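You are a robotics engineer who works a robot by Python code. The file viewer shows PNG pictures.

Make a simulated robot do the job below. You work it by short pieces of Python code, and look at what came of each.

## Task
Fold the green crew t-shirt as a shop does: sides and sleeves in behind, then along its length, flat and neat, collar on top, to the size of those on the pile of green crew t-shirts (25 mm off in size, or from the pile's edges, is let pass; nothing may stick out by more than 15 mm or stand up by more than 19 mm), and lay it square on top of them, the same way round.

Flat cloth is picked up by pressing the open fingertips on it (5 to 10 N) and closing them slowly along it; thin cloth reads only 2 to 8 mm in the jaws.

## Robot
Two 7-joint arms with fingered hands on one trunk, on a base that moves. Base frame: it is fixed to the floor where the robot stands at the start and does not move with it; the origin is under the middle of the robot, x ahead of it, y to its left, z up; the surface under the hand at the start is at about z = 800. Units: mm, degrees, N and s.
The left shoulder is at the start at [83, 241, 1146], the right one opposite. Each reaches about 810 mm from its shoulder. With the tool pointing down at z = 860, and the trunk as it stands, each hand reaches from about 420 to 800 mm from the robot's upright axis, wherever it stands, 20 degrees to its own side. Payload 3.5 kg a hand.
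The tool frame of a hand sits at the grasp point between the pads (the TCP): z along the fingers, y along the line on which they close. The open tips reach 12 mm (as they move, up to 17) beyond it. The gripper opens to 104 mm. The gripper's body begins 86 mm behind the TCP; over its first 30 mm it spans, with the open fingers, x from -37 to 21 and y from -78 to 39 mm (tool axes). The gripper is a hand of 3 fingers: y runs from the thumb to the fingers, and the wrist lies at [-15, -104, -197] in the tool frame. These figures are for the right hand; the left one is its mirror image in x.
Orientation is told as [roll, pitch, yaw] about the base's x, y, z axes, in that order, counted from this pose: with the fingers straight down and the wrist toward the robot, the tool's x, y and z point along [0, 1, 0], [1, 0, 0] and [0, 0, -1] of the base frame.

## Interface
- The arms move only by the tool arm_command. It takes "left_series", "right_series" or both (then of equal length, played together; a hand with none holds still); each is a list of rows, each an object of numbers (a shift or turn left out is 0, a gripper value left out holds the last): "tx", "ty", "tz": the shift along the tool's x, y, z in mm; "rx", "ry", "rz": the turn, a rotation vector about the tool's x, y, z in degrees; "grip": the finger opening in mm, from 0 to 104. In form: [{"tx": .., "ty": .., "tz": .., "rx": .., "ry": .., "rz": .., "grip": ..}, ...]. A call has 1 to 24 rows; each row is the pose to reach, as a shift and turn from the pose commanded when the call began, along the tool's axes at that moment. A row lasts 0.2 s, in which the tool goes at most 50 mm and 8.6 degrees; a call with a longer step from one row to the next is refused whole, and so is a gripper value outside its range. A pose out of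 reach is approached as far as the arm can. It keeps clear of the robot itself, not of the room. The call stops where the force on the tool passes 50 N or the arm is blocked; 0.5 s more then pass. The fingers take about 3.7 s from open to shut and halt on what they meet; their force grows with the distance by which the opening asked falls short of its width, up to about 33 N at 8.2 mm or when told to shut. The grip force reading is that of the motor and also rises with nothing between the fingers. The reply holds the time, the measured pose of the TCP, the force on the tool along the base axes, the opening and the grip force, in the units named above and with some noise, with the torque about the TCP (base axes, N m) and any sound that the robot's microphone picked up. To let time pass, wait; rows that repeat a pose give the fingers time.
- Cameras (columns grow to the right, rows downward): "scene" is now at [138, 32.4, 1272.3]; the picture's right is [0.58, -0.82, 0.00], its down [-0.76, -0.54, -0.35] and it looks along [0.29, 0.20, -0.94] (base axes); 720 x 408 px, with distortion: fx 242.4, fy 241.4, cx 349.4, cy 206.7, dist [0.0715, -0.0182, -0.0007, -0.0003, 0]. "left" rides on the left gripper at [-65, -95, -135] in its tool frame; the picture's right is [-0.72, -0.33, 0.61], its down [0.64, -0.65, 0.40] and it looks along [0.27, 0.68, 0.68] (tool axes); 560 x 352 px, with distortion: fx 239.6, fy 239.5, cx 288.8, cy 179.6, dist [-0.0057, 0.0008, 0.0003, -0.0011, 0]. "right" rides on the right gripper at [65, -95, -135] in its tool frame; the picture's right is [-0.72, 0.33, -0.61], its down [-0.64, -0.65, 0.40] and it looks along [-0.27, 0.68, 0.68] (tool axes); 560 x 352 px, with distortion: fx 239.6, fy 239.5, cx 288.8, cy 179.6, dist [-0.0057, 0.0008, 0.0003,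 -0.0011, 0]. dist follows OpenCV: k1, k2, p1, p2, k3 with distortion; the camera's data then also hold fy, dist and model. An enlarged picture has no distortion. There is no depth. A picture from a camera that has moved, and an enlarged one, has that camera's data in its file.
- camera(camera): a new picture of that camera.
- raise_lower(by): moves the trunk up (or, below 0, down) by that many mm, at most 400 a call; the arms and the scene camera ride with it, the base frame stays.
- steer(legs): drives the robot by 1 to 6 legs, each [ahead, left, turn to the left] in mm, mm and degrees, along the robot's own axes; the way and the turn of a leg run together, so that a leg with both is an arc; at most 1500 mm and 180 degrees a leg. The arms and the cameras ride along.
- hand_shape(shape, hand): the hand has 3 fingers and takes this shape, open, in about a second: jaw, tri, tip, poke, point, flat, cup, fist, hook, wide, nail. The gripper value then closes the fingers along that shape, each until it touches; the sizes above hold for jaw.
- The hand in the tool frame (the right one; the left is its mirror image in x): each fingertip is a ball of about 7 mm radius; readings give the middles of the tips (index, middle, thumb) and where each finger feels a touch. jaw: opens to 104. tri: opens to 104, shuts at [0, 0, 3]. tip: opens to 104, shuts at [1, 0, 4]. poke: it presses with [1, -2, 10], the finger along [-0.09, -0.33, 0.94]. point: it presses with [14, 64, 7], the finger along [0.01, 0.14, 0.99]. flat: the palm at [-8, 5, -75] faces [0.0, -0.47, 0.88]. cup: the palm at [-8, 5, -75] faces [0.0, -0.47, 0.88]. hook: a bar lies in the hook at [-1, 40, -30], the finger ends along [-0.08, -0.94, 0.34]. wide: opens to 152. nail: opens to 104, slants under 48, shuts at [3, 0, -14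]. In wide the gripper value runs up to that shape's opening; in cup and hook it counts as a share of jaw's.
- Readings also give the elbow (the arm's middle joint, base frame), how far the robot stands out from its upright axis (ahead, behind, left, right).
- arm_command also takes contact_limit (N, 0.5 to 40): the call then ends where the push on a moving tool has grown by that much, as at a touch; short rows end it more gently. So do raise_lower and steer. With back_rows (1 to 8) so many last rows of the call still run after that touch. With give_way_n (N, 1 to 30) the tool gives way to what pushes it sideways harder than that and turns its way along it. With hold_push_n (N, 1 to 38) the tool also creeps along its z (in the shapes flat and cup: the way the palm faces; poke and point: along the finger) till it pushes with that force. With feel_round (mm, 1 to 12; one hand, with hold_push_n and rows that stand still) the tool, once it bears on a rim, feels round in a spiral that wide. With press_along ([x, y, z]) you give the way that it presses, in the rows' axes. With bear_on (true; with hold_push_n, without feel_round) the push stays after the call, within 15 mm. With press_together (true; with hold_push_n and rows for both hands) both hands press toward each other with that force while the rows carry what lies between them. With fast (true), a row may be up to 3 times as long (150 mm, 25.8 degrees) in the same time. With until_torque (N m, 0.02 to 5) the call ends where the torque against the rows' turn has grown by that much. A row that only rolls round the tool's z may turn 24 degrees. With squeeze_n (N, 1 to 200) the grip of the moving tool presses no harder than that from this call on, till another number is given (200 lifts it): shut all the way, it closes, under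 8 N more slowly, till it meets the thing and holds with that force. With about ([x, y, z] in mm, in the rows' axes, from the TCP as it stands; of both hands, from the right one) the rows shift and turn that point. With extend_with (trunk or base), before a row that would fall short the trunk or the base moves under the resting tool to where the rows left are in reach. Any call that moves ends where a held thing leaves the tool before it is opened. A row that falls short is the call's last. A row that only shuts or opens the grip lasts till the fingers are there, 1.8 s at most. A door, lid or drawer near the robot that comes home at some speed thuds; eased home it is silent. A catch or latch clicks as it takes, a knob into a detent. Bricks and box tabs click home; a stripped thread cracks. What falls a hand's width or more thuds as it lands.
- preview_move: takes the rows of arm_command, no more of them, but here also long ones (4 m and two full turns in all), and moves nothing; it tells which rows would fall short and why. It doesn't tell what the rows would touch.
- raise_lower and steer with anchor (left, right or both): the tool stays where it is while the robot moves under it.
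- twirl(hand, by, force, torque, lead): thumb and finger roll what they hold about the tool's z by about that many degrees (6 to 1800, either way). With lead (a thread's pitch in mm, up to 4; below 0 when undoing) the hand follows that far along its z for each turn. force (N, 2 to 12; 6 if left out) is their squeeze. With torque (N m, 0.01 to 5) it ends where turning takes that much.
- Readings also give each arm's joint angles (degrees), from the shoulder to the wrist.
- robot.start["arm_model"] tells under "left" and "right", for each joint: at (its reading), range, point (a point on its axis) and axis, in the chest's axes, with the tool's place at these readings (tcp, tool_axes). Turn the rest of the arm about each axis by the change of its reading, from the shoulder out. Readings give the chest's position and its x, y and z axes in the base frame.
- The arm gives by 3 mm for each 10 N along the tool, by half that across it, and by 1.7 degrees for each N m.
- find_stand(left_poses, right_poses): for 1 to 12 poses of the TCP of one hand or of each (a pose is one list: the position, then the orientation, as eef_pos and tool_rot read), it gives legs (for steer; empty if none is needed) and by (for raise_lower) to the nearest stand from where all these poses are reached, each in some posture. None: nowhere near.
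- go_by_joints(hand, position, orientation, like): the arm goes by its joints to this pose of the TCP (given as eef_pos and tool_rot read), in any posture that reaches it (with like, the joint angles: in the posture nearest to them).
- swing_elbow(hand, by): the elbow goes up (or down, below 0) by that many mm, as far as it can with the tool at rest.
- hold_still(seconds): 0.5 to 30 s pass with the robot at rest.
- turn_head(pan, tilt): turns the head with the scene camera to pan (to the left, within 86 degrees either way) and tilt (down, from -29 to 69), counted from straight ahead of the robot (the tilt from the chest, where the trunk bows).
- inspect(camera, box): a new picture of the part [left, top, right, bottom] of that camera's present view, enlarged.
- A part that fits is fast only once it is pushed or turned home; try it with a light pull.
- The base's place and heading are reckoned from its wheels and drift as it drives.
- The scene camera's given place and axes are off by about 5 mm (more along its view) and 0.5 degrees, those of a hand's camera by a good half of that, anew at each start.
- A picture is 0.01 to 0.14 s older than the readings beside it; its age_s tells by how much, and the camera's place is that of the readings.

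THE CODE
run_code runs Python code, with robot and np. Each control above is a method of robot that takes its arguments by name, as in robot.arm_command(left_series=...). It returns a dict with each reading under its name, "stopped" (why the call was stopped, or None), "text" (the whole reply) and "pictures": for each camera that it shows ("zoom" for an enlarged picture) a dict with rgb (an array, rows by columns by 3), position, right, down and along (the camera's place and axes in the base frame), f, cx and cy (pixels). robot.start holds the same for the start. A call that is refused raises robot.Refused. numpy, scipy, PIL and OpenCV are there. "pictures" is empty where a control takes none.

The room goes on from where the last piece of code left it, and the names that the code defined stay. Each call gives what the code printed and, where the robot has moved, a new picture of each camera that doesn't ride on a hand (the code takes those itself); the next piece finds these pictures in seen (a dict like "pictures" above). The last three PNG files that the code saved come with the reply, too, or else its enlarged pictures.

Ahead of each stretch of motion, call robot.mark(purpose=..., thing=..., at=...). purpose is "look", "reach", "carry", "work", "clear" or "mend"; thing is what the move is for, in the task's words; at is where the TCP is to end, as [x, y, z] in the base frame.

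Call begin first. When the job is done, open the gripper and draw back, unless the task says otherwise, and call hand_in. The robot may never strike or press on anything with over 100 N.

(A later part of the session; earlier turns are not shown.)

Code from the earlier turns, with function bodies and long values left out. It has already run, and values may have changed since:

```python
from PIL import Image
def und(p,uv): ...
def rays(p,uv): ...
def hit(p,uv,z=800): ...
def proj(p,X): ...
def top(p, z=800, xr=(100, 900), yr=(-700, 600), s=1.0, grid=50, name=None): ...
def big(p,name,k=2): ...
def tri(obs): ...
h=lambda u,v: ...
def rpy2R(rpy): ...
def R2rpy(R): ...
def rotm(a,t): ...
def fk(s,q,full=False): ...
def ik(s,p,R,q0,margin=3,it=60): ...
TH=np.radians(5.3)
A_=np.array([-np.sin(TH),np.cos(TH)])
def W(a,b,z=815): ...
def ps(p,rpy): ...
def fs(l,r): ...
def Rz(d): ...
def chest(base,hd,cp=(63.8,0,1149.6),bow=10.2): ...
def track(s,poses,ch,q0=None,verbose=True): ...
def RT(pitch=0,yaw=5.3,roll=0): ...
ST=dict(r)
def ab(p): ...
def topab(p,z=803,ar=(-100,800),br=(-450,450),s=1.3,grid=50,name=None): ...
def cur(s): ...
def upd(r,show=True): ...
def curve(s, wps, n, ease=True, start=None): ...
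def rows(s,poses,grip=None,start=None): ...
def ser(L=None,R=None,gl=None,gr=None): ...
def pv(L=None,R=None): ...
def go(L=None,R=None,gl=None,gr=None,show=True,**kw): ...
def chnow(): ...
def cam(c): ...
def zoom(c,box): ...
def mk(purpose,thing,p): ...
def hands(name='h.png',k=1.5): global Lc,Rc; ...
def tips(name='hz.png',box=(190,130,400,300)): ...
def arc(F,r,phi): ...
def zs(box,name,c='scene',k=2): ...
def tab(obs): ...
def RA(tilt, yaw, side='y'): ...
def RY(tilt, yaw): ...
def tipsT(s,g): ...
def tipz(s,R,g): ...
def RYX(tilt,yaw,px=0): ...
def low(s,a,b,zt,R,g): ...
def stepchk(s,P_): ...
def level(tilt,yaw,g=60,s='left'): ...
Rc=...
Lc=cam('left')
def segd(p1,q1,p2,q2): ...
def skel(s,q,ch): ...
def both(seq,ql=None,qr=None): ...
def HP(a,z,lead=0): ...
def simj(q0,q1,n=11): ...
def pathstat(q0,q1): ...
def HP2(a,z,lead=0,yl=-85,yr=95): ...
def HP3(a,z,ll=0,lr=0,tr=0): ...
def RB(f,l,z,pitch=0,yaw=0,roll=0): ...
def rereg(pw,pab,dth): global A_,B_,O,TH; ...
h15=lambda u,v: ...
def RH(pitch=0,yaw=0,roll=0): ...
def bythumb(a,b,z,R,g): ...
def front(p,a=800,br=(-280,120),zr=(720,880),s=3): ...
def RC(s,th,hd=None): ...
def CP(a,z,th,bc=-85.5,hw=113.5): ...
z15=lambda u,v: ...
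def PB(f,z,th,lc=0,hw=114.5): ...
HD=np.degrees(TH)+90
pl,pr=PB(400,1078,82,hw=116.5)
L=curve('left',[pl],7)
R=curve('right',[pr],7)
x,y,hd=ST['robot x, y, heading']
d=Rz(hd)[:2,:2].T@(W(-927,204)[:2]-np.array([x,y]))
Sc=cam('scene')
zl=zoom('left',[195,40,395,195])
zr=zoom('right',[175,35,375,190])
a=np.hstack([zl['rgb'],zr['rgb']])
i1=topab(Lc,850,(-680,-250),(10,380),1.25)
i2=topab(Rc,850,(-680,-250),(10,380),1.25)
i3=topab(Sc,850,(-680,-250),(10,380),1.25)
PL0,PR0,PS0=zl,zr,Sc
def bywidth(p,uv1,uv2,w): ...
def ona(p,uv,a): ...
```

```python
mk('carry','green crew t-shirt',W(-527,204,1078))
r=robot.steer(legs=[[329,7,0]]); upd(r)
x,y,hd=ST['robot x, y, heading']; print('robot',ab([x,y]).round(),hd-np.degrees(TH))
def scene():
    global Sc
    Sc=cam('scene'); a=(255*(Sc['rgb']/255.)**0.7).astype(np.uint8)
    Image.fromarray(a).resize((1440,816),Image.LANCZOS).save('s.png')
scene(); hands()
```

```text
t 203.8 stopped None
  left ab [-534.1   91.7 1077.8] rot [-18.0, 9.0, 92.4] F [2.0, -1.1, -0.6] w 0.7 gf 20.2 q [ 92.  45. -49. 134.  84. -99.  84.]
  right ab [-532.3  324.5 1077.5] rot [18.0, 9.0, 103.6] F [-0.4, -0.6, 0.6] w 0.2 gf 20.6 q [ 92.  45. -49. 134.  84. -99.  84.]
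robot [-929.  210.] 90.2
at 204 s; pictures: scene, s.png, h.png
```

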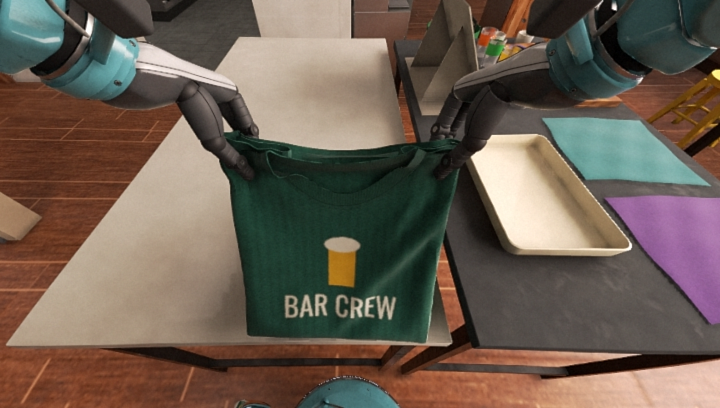

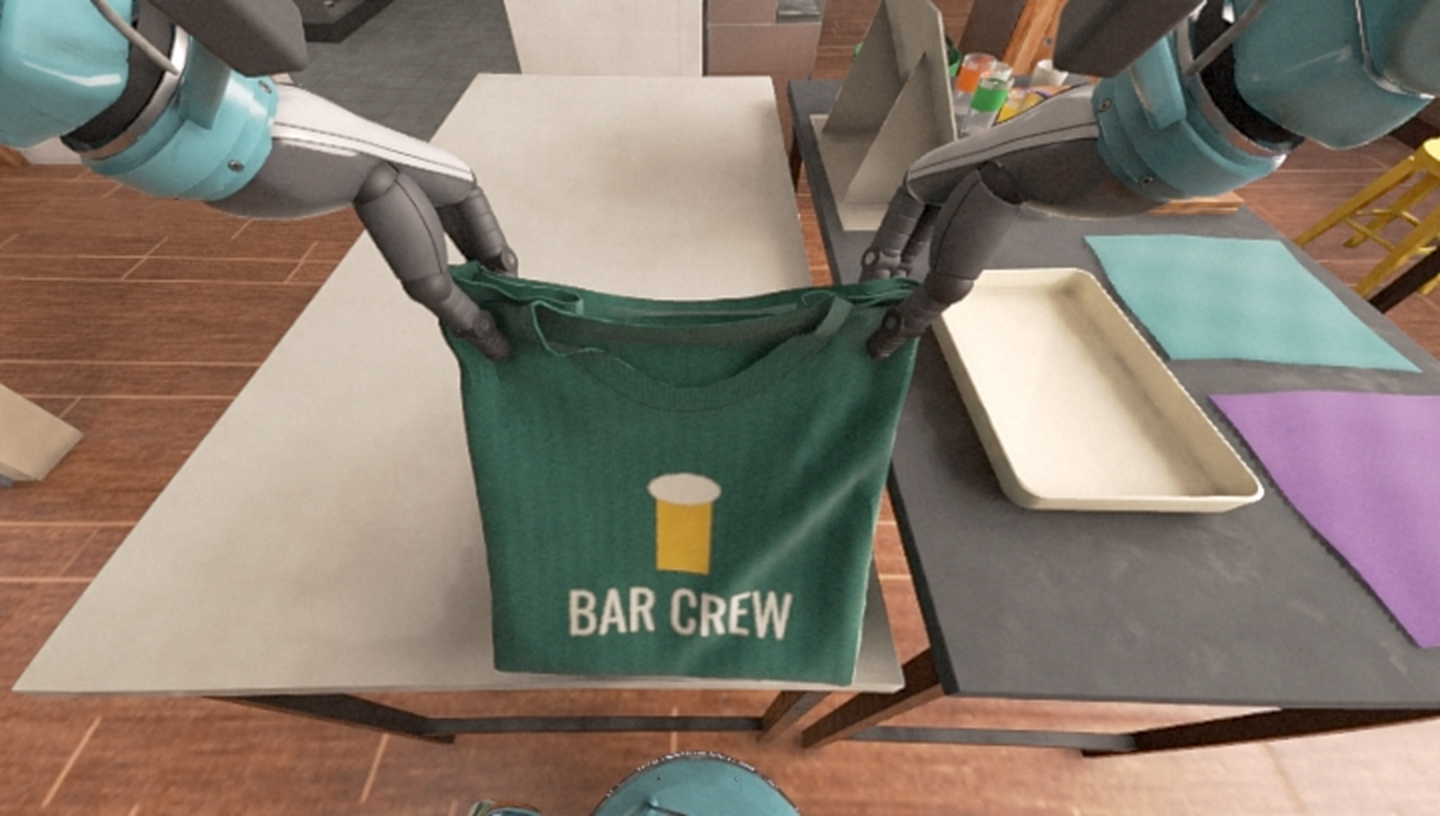

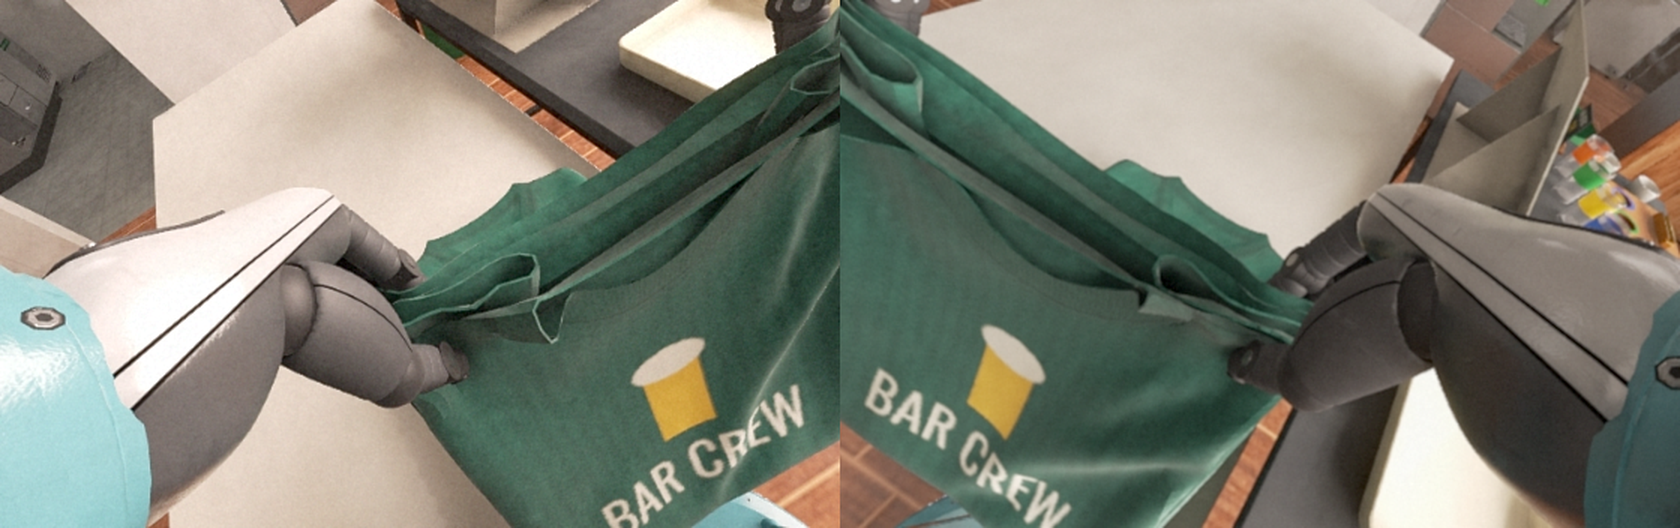

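```python
P=hit(Sc,[h(13,689),h(903,686),h(769,76),h(478,73)],800); print(ab(P).round())
print('tip -b',tab([(Lc,h15(427,242)),(Rc,h15(1178-840,178))]))
print('tip +b',tab([(Lc,h15(513,184)),(Rc,h15(1268-840,236))]))
print(ab(hit(Lc,[h15(427,242),h15(513,184)],848)).round(),ab(hit(Rc,[h15(1178-840,178),h15(1268-840,236)],848)).round())
print('prev',ab(hit(PL0,[z15(205,166),z15(347,71)],848)).round(),ab(hit(PR0,[z15(1325-840,71),z15(1466-840,165)],848)).round())
print('bottom',bywidth(Sc,h(495,668),h(853,683),283))
for z in (850,870,890): print(z,ab(hit(Sc,[h(495,668),h(853,683)],z)).round())
print('top edges',ab(hit(Sc,[h(441,325),h(915,340)],1080)).round(), 'thumbs',ab(hit(Sc,[h(495,348),h(882,346)],1075)).round())
for s in('left','right'):
    p,R_=cur(s); print(ab(p+np.array(ST[s+'_fingertips'])@R_.T).round())
print('foam',tab([(Sc,h(684,488)),(Lc,h15(668,361)),(Rc,h15(1013-840,353))]))
print('glassBL',tab([(Sc,h(657,568)),(Lc,h15(666,441)),(Rc,h15(968-840,401))]),'glassBR',tab([(Sc,h(708,574)),(Lc,h15(717,415)),(Rc,h15(1007-840,438))]))
```

```text
[[-678. -373.  800.]
 [-680.  388.  800.]
 [ 758.  387.  800.]
 [ 755. -376.  800.]]
tip -b (array([-294.,  123.,  842.]), [2.0, 2.0])
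tip +b (array([-285.,  272.,  834.]), [1.7, 1.7])
[[-296.  122.  848.]
 [-294.  267.  848.]] [[-301.  126.  848.]
 [-298.  274.  848.]]
prev [[-295.  123.  848.]
 [-292.  267.  848.]] [[-297.  126.  848.]
 [-298.  269.  848.]]
bottom [-683.  189.  854.]
850 [[-677.   45.  850.]
 [-687.  331.  850.]]
870 [[-681.   52.  870.]
 [-691.  325.  870.]]
890 [[-685.   60.  890.]
 [-694.  320.  890.]]
top edges [[-525.   46. 1080.]
 [-537.  342. 1080.]] thumbs [[-540.   81. 1075.]
 [-537.  323. 1075.]]
[[-529.   98. 1075.]
 [-527.   84. 1070.]
 [-546.   89. 1075.]]
[[-529.  315. 1075.]
 [-526.  332. 1069.]
 [-544.  324. 1077.]]
foam (array([-587.,  200.,  977.]), [3.0, 1.0, 3.6])
glassBL (array([-624.,  179.,  918.]), [2.9, 1.3, 3.2]) glassBR (array([-628.,  218.,  919.]), [2.6, 1.9, 3.2])
at 204 s; pictures: none, as the robot has not moved
```

```python
def CQ(a,z,th,bc=204,hw=117,da=0): return (W(a+da,bc-hw,z),RC('left',th)),(W(a-da,bc+hw,z),RC('right',th))
wp=[CQ(-480,1040,92,206),CQ(-422,975,102,205),CQ(-384,920,111),CQ(-368,886,115)]
both([(chnow(),*w) for w in wp])
L=curve('left',[w[0] for w in wp],14);R=curve('right',[w[1] for w in wp],14)
print(stepchk('left',L),stepchk('right',R)); o=pv(L,R)
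```

```text
[-480.   89. 1040.] L 0 [ 88  42 -54 117  83 -97  72] R 0 [ 88  41 -54 117  82 -97  74] gap 208 elb [-611. -216. 1109.] [-605.  631. 1109.]
[-422.   88.  975.] L 0 [ 84  35 -59  95  81 -94  59] R 0 [ 84  35 -59  96  81 -94  61] gap 208 elb [-595. -187. 1084.] [-590.  601. 1084.]
[-384.   87.  920.] L 0 [ 83  27 -62  72  82 -93  47] R 0 [ 82  26 -62  73  82 -93  48] gap 208 elb [-577. -146. 1072.] [-572.  560. 1072.]
[-368.   87.  886.] L 0 [ 82  21 -64  58  82 -92  39] R 0 [ 82  21 -64  59  82 -92  41] gap 208 elb [-568. -116. 1067.] [-564.  531. 1066.]
(np.float64(24.56239987889394), np.float64(3.017592393694037)) (np.float64(24.434210368985813), np.float64(3.010449920310092))
every row is in reach
left fingertips at the last pose, as now bent (base frame): [[646.0, -490.0, 881.0], [632.0, -493.0, 876.0], [638.0, -504.0, 891.0]]
right fingertips at the last pose, as now bent (base frame): [[862.0, -461.0, 882.0], [879.0, -460.0, 876.0], [872.0, -472.0, 892.0]]
at 204 s; pictures: scene
```

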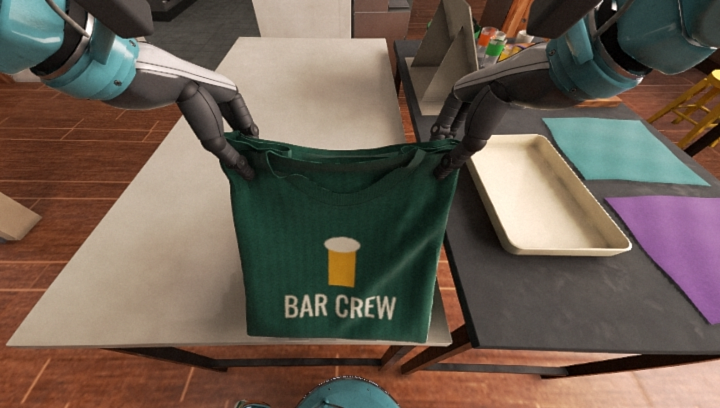

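```python
print('stand base',ab(hit(Sc,[h(843,230),h(812,117)],800)).round())
mk('carry','green crew t-shirt',W(-368,204,886))
go(L,R)
scene(); hands()
Z=zs([210,130,480,360],'z.png',k=1.6)
```

```text
stand base [[ 41. 463. 800.]
 [508. 468. 800.]]
t 207.8 stopped None
  left ab [-368.2   87.5  886.4] rot [-22.0, 41.8, 90.3] F [0.5, -1.4, 1.0] w 0.7 gf 19.9 q [ 82.  21. -62.  58.  81. -93.  39.]
  right ab [-367.9  320.8  886. ] rot [22.2, 41.8, 105.2] F [0.6, -1.0, 1.4] w 0.2 gf 20.3 q [ 81.  20. -62.  59.  81. -92.  41.]
  # left joints allow a turn about the tool's z of: [50.0, -50.0]
  # right joints allow a turn about the tool's z of: [50.0, -60.0]
at 209 s; pictures: scene, s.png, h.png, z.png
```

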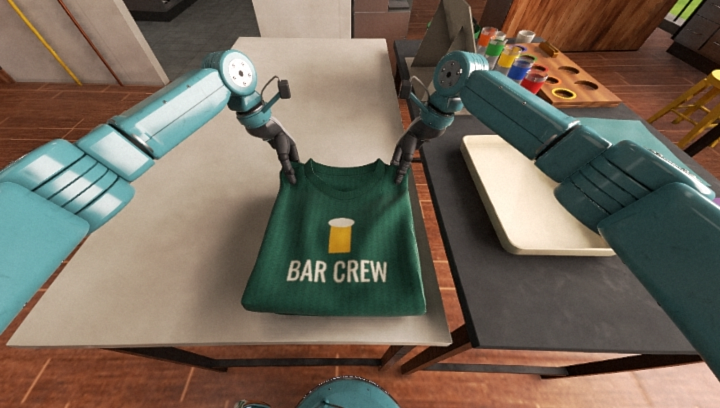

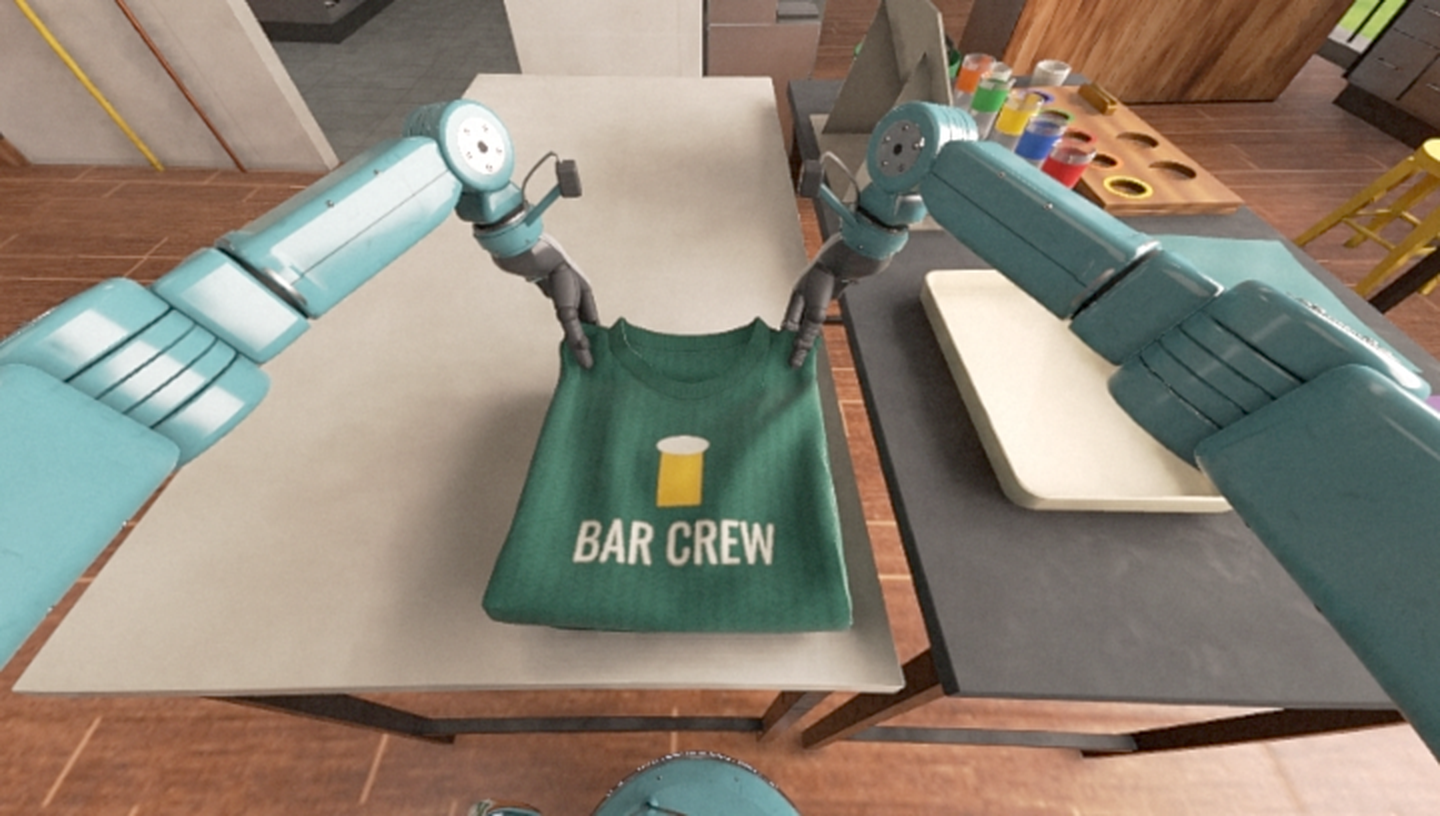

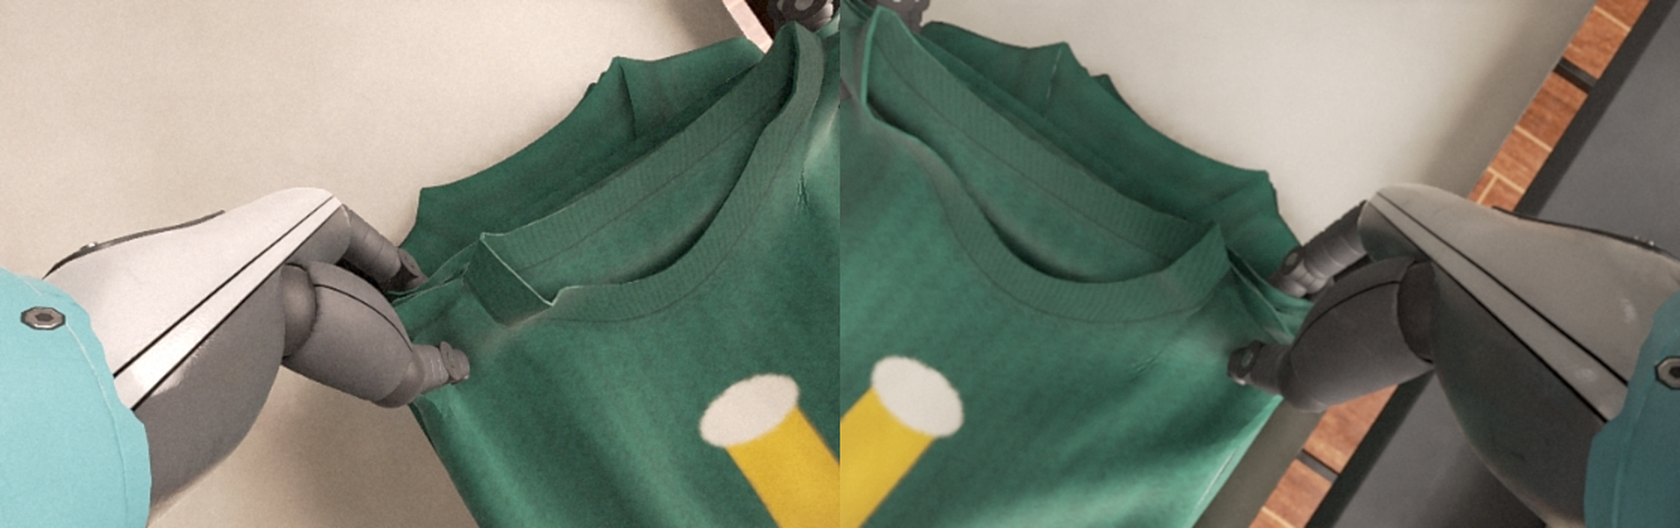

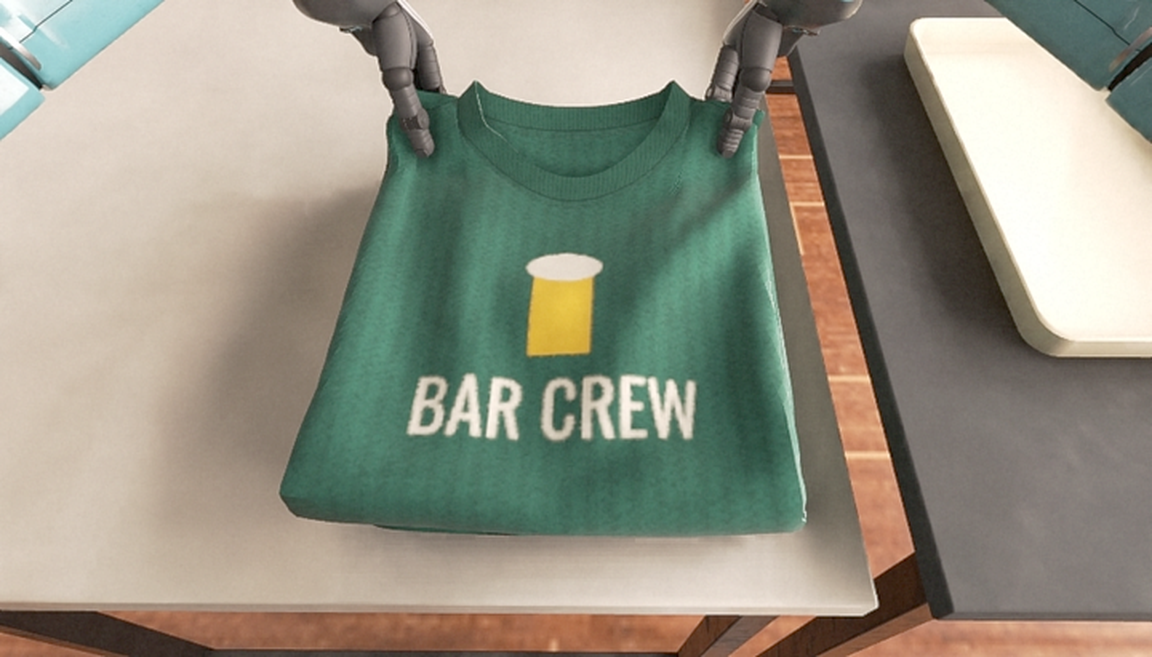

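```python
z16=lambda u,v:((u+.5)/1.6-.5,(v+.5)/1.6-.5)
print('pile tip -b',tab([(Lc,h15(422,188)),(Rc,h15(1067-840,43))]),'+b',tab([(Lc,h15(613,57)),(Rc,h15(1267-840,172))]))
print('pkg tip -b',tab([(Z,z16(476,81)),(Lc,h15(483,234)),(Rc,h15(879-840,8))]),'+b',tab([(Z,z16(673,81)),(Lc,h15(798,24)),(Rc,h15(1217-840,222))]))
print('foam',tab([(Z,z16(564,267)),(Lc,h15(749,410)),(Rc,h15(917-840,396))]),tab([(Lc,h15(749,410)),(Rc,h15(917-840,396))]))
print('thumb by scene',ab(hit(Z,[z16(422,148),z16(729,148)],891)).round())
for s in('left','right'):
    p,R_=cur(s); print(ab(p+np.array(ST[s+'_fingertips'])@R_.T).round())
for z in (860,875,890): print(z,ab(hit(Z,[z16(280,492),z16(297,516),z16(540,534),z16(790,531),z16(806,515),z16(385,150),z16(762,150),z16(330,350),z16(790,350)],z)).round()[:,:2].tolist())
for z in (800,810,830): print('pile bottom',z,ab(hit(Z,[z16(380,527),z16(500,534)],z)).round())
Image.fromarray(np.hstack([topab(Z,880,(-690,-260),(10,380),1.8),topab(PL0,850,(-690,-260),(10,380),1.8)])).save('t.png')
Z2=zs([230,280,440,340],'z.png',k=2)
```

```text
pile tip -b (array([-291.,  125.,  845.]), [0.0, 0.0]) +b (array([-288.,  269.,  841.]), [0.3, 0.3])
pkg tip -b (array([-337.,  123.,  926.]), [3.2, 2.3, 1.7]) +b (array([-335.,  276.,  923.]), [2.5, 1.8, 2.3])
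foam (array([-483.,  194.,  883.]), [2.5, 2.1, 2.8]) (array([-484.,  195.,  882.]), [2.0, 2.0])
thumb by scene [[-375.   77.  891.]
 [-374.  318.  891.]]
[[-366.   94.  881.]
 [-367.   80.  876.]
 [-379.   85.  891.]]
[[-366.  311.  882.]
 [-367.  328.  876.]
 [-378.  320.  892.]]
860 [[-630.0, 24.0], [-644.0, 38.0], [-653.0, 181.0], [-651.0, 326.0], [-642.0, 337.0], [-348.0, 36.0], [-346.0, 355.0], [-536.0, 33.0], [-534.0, 346.0]]
875 [[-634.0, 31.0], [-648.0, 44.0], [-657.0, 182.0], [-655.0, 322.0], [-646.0, 332.0], [-362.0, 42.0], [-361.0, 349.0], [-543.0, 39.0], [-542.0, 341.0]]
890 [[-639.0, 37.0], [-652.0, 50.0], [-660.0, 183.0], [-658.0, 318.0], [-650.0, 328.0], [-377.0, 48.0], [-375.0, 344.0], [-551.0, 45.0], [-550.0, 336.0]]
pile bottom 800 [[-634.   71.  800.]
 [-638.  151.  800.]]
pile bottom 810 [[-637.   74.  810.]
 [-641.  152.  810.]]
pile bottom 830 [[-642.   79.  830.]
 [-646.  154.  830.]]
at 209 s; pictures: t.png, z.png
```

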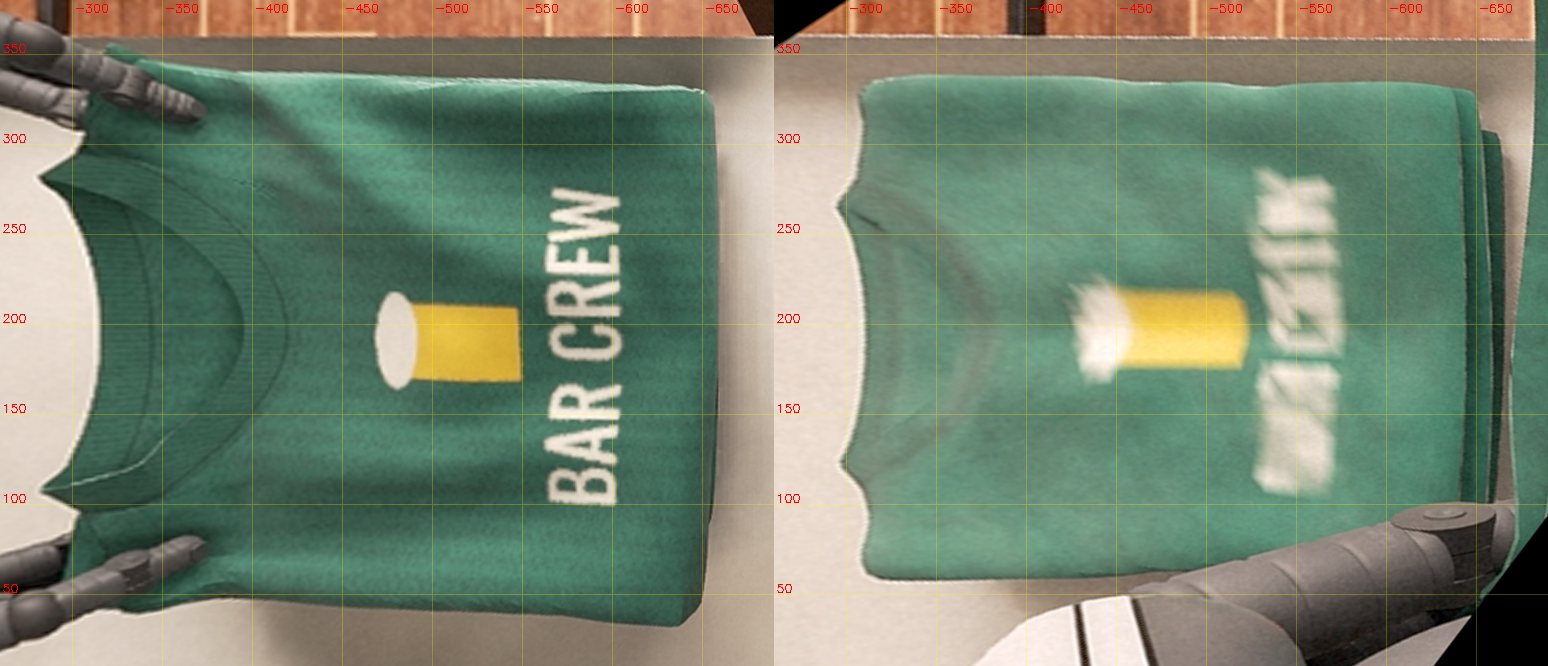

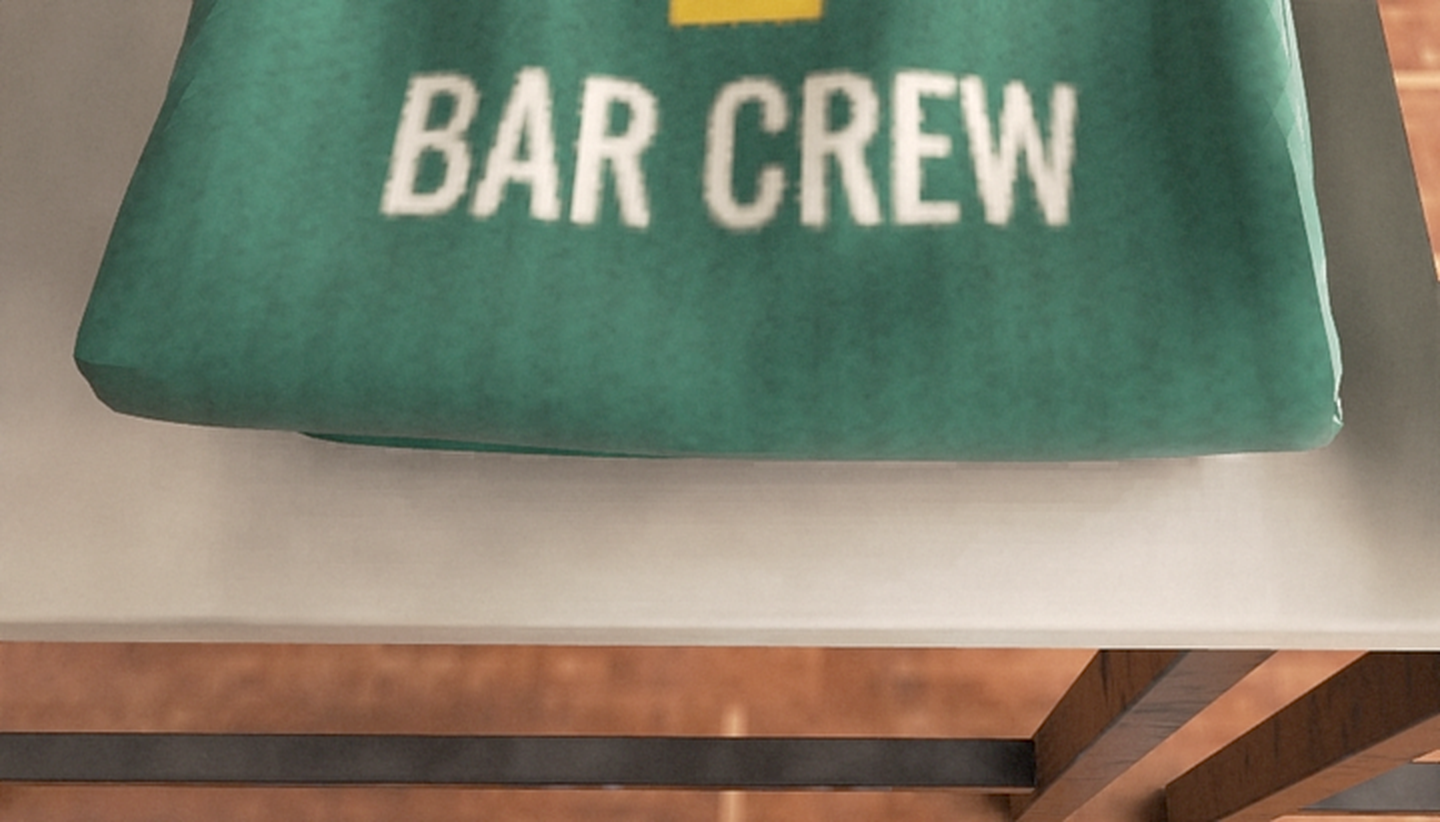

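```python
w=CQ(-344,878,114,bc=201,hw=117,da=-3)
both([(chnow(),*w)])
L=curve('left',[w[0]],5);R=curve('right',[w[1]],5)
mk('carry','green crew t-shirt',W(-344,201,878))
go(L,R)
hands()
Z=zs([210,130,480,360],'z.png',k=1.6)
Image.fromarray(np.hstack([topab(Z,880,(-690,-260),(10,380),1.8),topab(PL0,850,(-690,-260),(10,380),1.8)])).save('t.png')
```

```text
[-347.   84.  878.] L 0 [ 83  17 -63  48  80 -91  33] R 0 [ 84  14 -63  45  80 -90  33] gap 208 elb [-561.  -96. 1071.] [-555.  499. 1074.]
t 210.7 stopped None
  left ab [-346.6   83.8  878.9] rot [-22.1, 40.8, 90.2] F [1.1, -1.5, 4.0] w 0.7 gf 20.2 q [ 83.  17. -62.  48.  80. -91.  33.]
  right ab [-341.8  318.5  878.5] rot [21.5, 40.9, 104.7] F [0.1, -1.2, 2.8] w 0.2 gf 9.0 q [ 84.  14. -63.  45.  79. -90.  33.]
  # left_touch: [-, [12.7, 27.4, 0.1], -]
  # right_touch: [-, [-13.8, 26.9, 0.0], -]
  # left joints allow a turn about the tool's z of: [40.0, -40.0]
  # right joints allow a turn about the tool's z of: [30.0, -40.0]
at 212 s; pictures: scene, h.png, z.png, t.png
```

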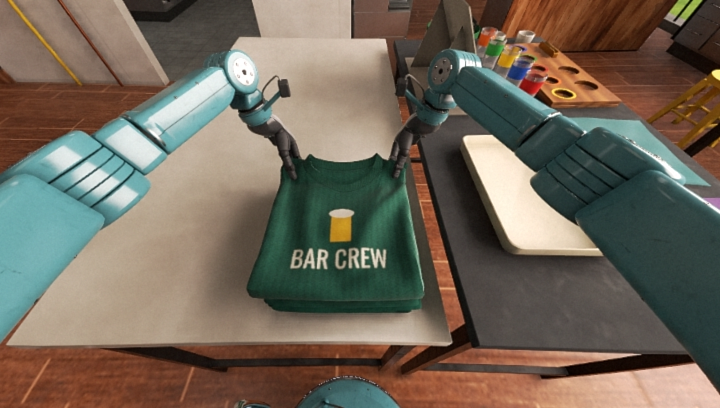

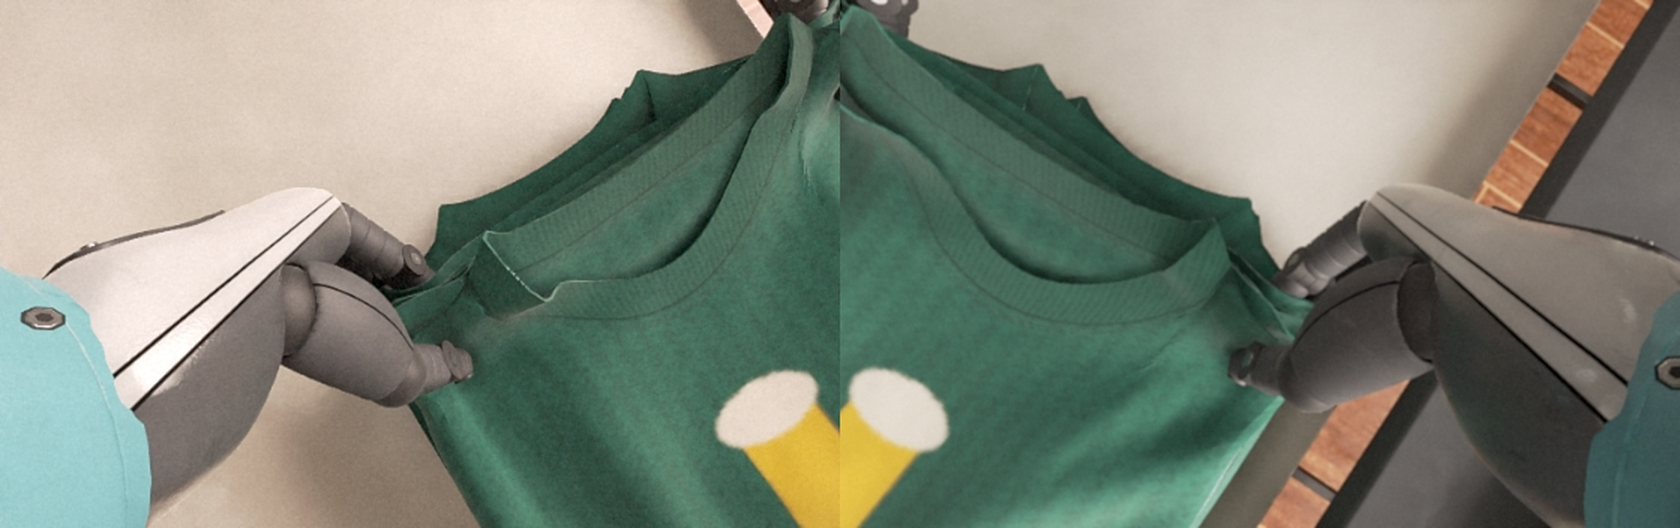

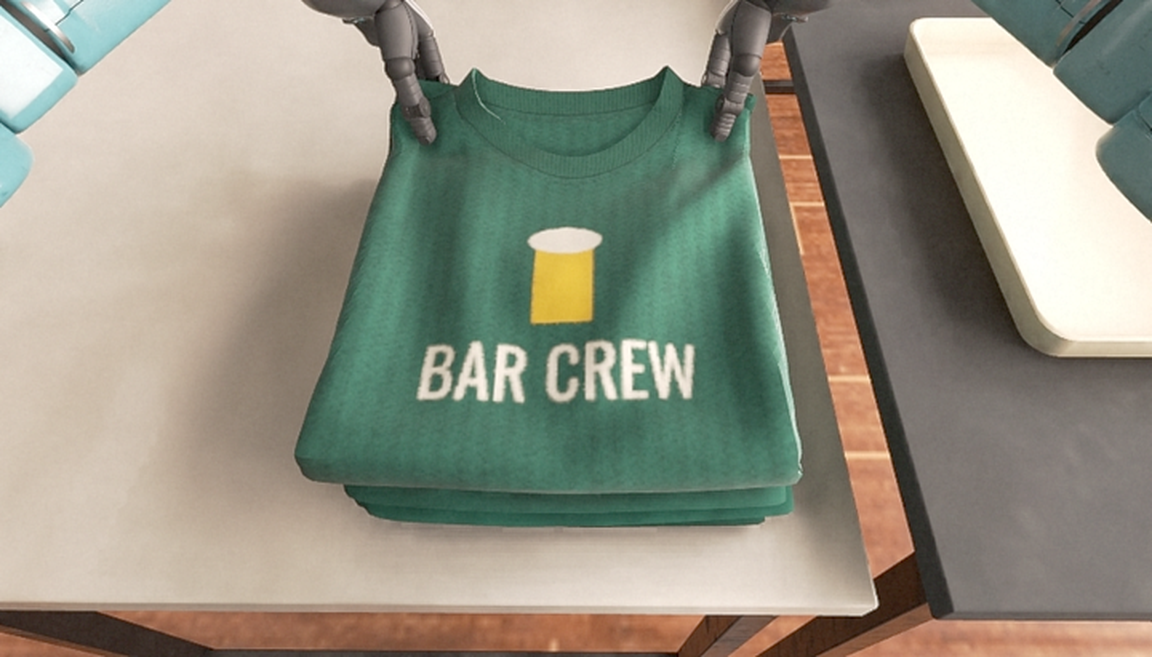

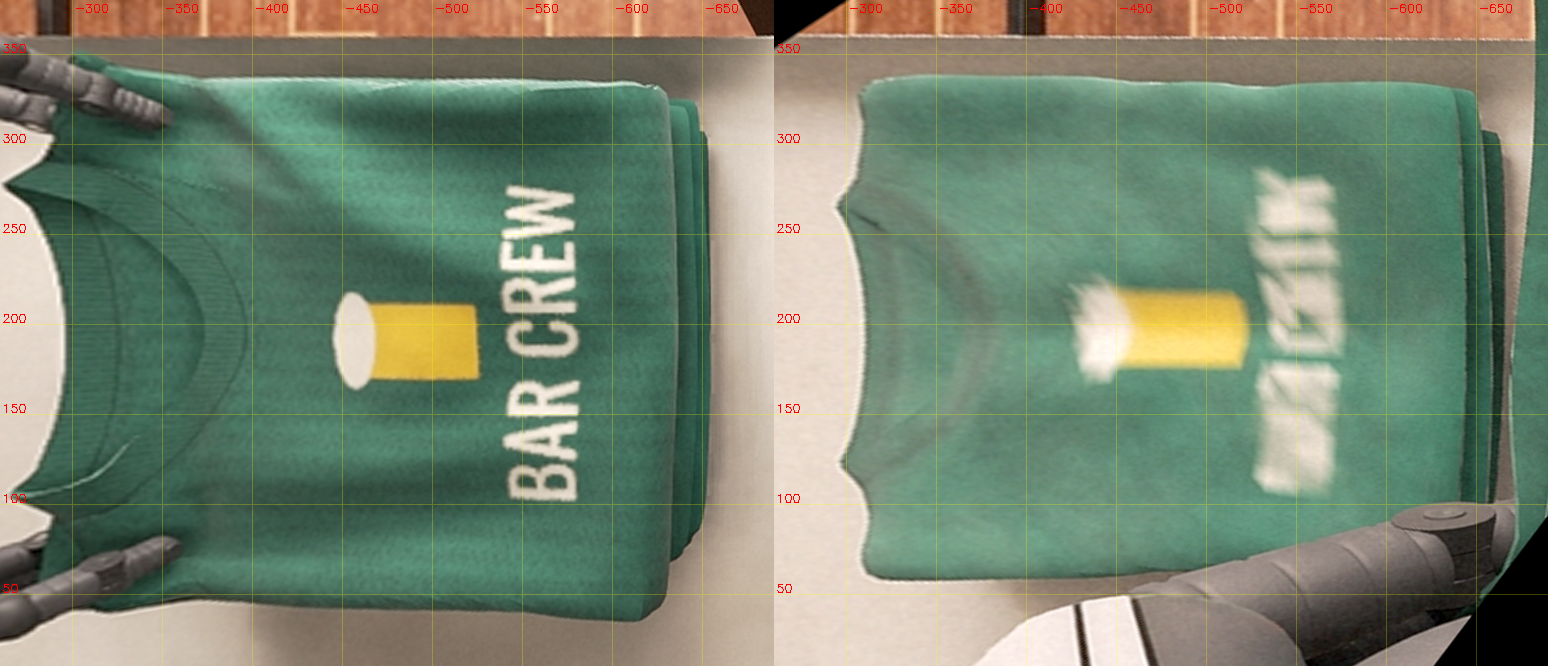

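```python
for s,t in(('left',[12.7,27.4,0.1]),('right',[-13.8,26.9,0])):
    p,R_=cur(s); print('touch',ab(p+R_@np.array(t)).round())
for z in (870,880,890,900): print(z,ab(hit(Z,[z16(295,455),z16(303,476),z16(550,493),z16(795,483),z16(802,468),z16(332,330),z16(785,330),z16(375,190),z16(755,190)],z)).round()[:,:2].tolist())
print('pile top shirt',ab(hit(Z,[z16(345,490),z16(550,508),z16(793,505)],846)).round(),'mid',ab(hit(Z,[z16(357,505),z16(550,516),z16(790,514)],828)).round(),'bottom',ab(hit(Z,[z16(370,516),z16(550,526),z16(765,521)],808)).round())
print('pile by scene before',ab(hit(PS0,[h(600,212),h(768,212),h(590,280),h(777,280)],850)).round())
Z2=zs([230,270,440,330],'z.png',k=2)
print('foam',tab([(Lc,h15(767,408)),(Rc,h15(897-840,409))]))
print('pkg tip -b',tab([(Z,z16(474,68)),(Lc,h15(487,232))]),'+b',tab([(Z,z16(666,66)),(Lc,h15(791,16)),(Rc,h15(1214-840,220))]))
print('pile tip -b',tab([(Lc,h15(440,205)),(Rc,h15(1042-840,65))]),'+b',tab([(Lc,h15(638,70)),(Rc,h15(1250-840,199))]))
```

```text
touch [-328.   74.  857.]
touch [-323.  329.  857.]
870 [[-611.0, 32.0], [-624.0, 40.0], [-633.0, 187.0], [-627.0, 331.0], [-618.0, 337.0], [-526.0, 35.0], [-525.0, 342.0], [-401.0, 40.0], [-400.0, 339.0]]
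880 [[-615.0, 36.0], [-627.0, 44.0], [-636.0, 187.0], [-630.0, 328.0], [-621.0, 334.0], [-531.0, 39.0], [-530.0, 339.0], [-410.0, 44.0], [-408.0, 336.0]]
890 [[-618.0, 40.0], [-630.0, 48.0], [-639.0, 188.0], [-633.0, 325.0], [-625.0, 331.0], [-537.0, 43.0], [-536.0, 336.0], [-418.0, 48.0], [-417.0, 333.0]]
900 [[-622.0, 44.0], [-634.0, 52.0], [-642.0, 188.0], [-636.0, 322.0], [-628.0, 327.0], [-543.0, 47.0], [-541.0, 333.0], [-427.0, 52.0], [-425.0, 330.0]]
pile top shirt [[-625.   58.  846.]
 [-635.  186.  846.]
 [-632.  334.  846.]] mid [[-628.   62.  828.]
 [-635.  185.  828.]
 [-633.  336.  828.]] bottom [[-630.   65.  808.]
 [-635.  184.  808.]
 [-632.  325.  808.]]
pile by scene before [[-310.   46.  850.]
 [-308.  328.  850.]
 [-492.   54.  850.]
 [-490.  326.  850.]]
foam (array([-460.,  195.,  881.]), [2.0, 2.0])
pkg tip -b (array([-317.,  119.,  924.]), [3.1, 3.1]) +b (array([-310.,  272.,  916.]), [2.5, 2.2, 2.3])
pile tip -b (array([-284.,  124.,  844.]), [0.2, 0.2]) +b (array([-282.,  269.,  841.]), [0.2, 0.2])
at 214 s; pictures: z.png
```

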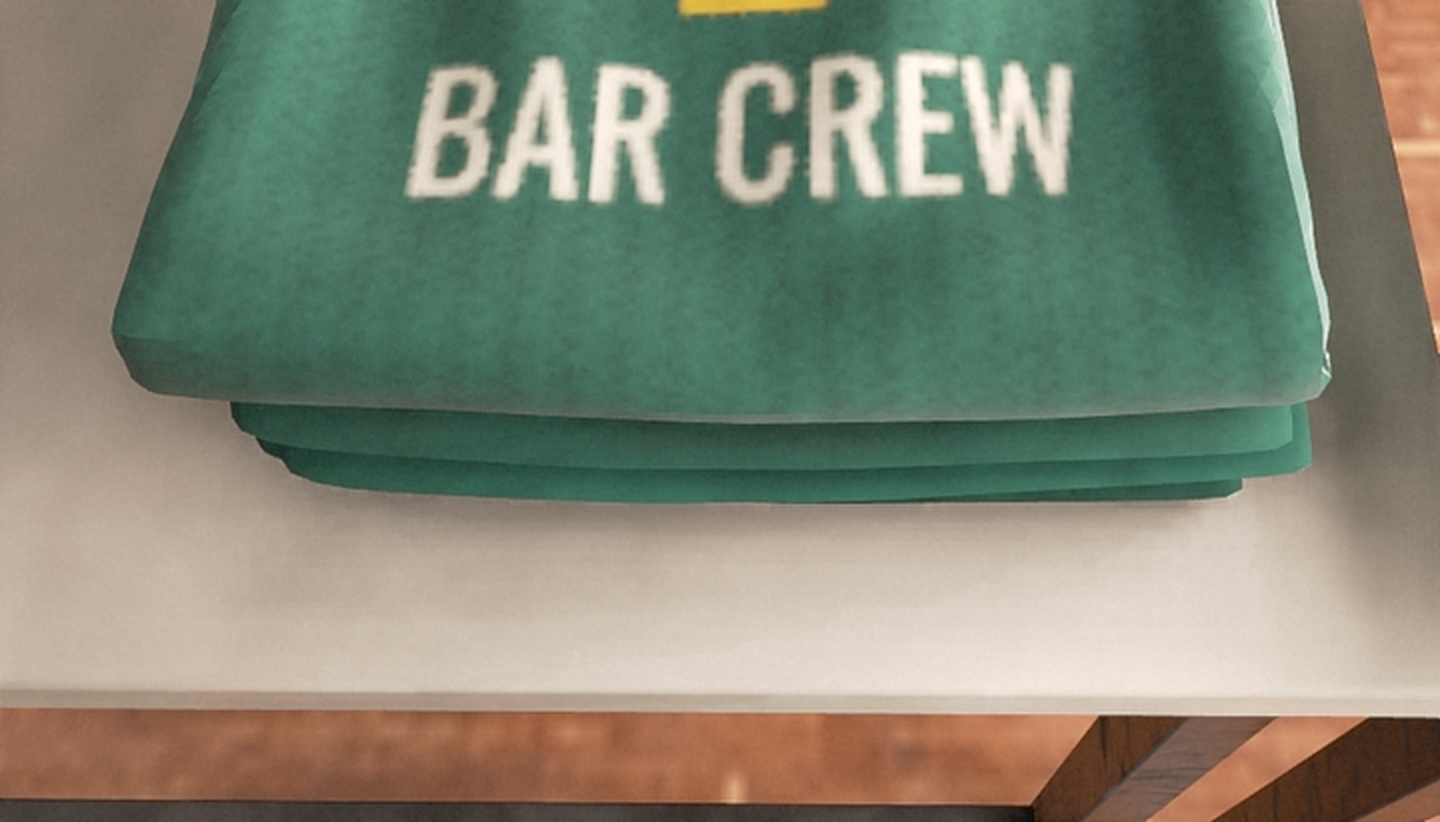

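```python
w0=CQ(-337,883,113,bc=204,hw=117,da=-5)
def off(w,g): return tuple((p-R_@np.array([0,g/2,0]),R_) for p,R_ in w)
w1=off(w0,28)
w2=CQ(-298,903,104,bc=204,hw=124,da=-3); w3=CQ(-285,960,97,bc=204,hw=135)
both([(chnow(),*w) for w in (w0,w1,w2,w3)])
L=curve('left',[w0[0]],3);R=curve('right',[w0[1]],3)
mk('carry','green crew t-shirt',W(-337,204,883))
go(L,R)
Z=zs([210,130,480,360],'z.png',k=1.6)
for z in (890,): print(z,)
Image.fromarray(topab(Z,885,(-690,-260),(10,380),1.8)).save('t.png')
```

```text
[-342.   87.  883.] L 0 [ 84  16 -62  47  80 -90  33] R 0 [ 85  13 -63  41  79 -90  31] gap 208 elb [-560.  -92. 1074.] [-553.  493. 1080.]
[-353.   86.  892.] L 0 [ 83  19 -62  54  80 -92  36] R 0 [ 84  16 -62  49  80 -91  35] gap 211 elb [-564. -107. 1072.] [-556.  510. 1077.]
[-301.   80.  903.] L 0 [ 87  15 -62  43  77 -85  28] R 0 [ 88  13 -62  40  76 -84  28] gap 222 elb [-555.  -86. 1091.] [-550.  493. 1094.]
[-285.   69.  960.] L 0 [ 91  19 -61  50  76 -85  30] R 0 [ 91  19 -61  51  76 -85  32] gap 244 elb [-556. -107. 1112.] [-553.  523. 1112.]
t 215.7 stopped None
  left ab [-342.5   86.8  882.2] rot [-21.9, 40.4, 90.4] F [0.2, -1.6, 0.9] w 0.0 gf 9.0 q [ 84.  16. -62.  46.  80. -91.  32.]
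  right ab [-331.2  320.2  882.8] rot [22.1, 39.9, 105.0] F [0.6, -1.5, 1.4] w 0.0 gf 11.7 q [ 85.  13. -62.  41.  79. -90.  31.]
  # left joints allow a turn about the tool's z of: [40.0, -40.0]
  # right joints allow a turn about the tool's z of: [30.0, -30.0]
890
at 216 s; pictures: scene, z.png, t.png
```

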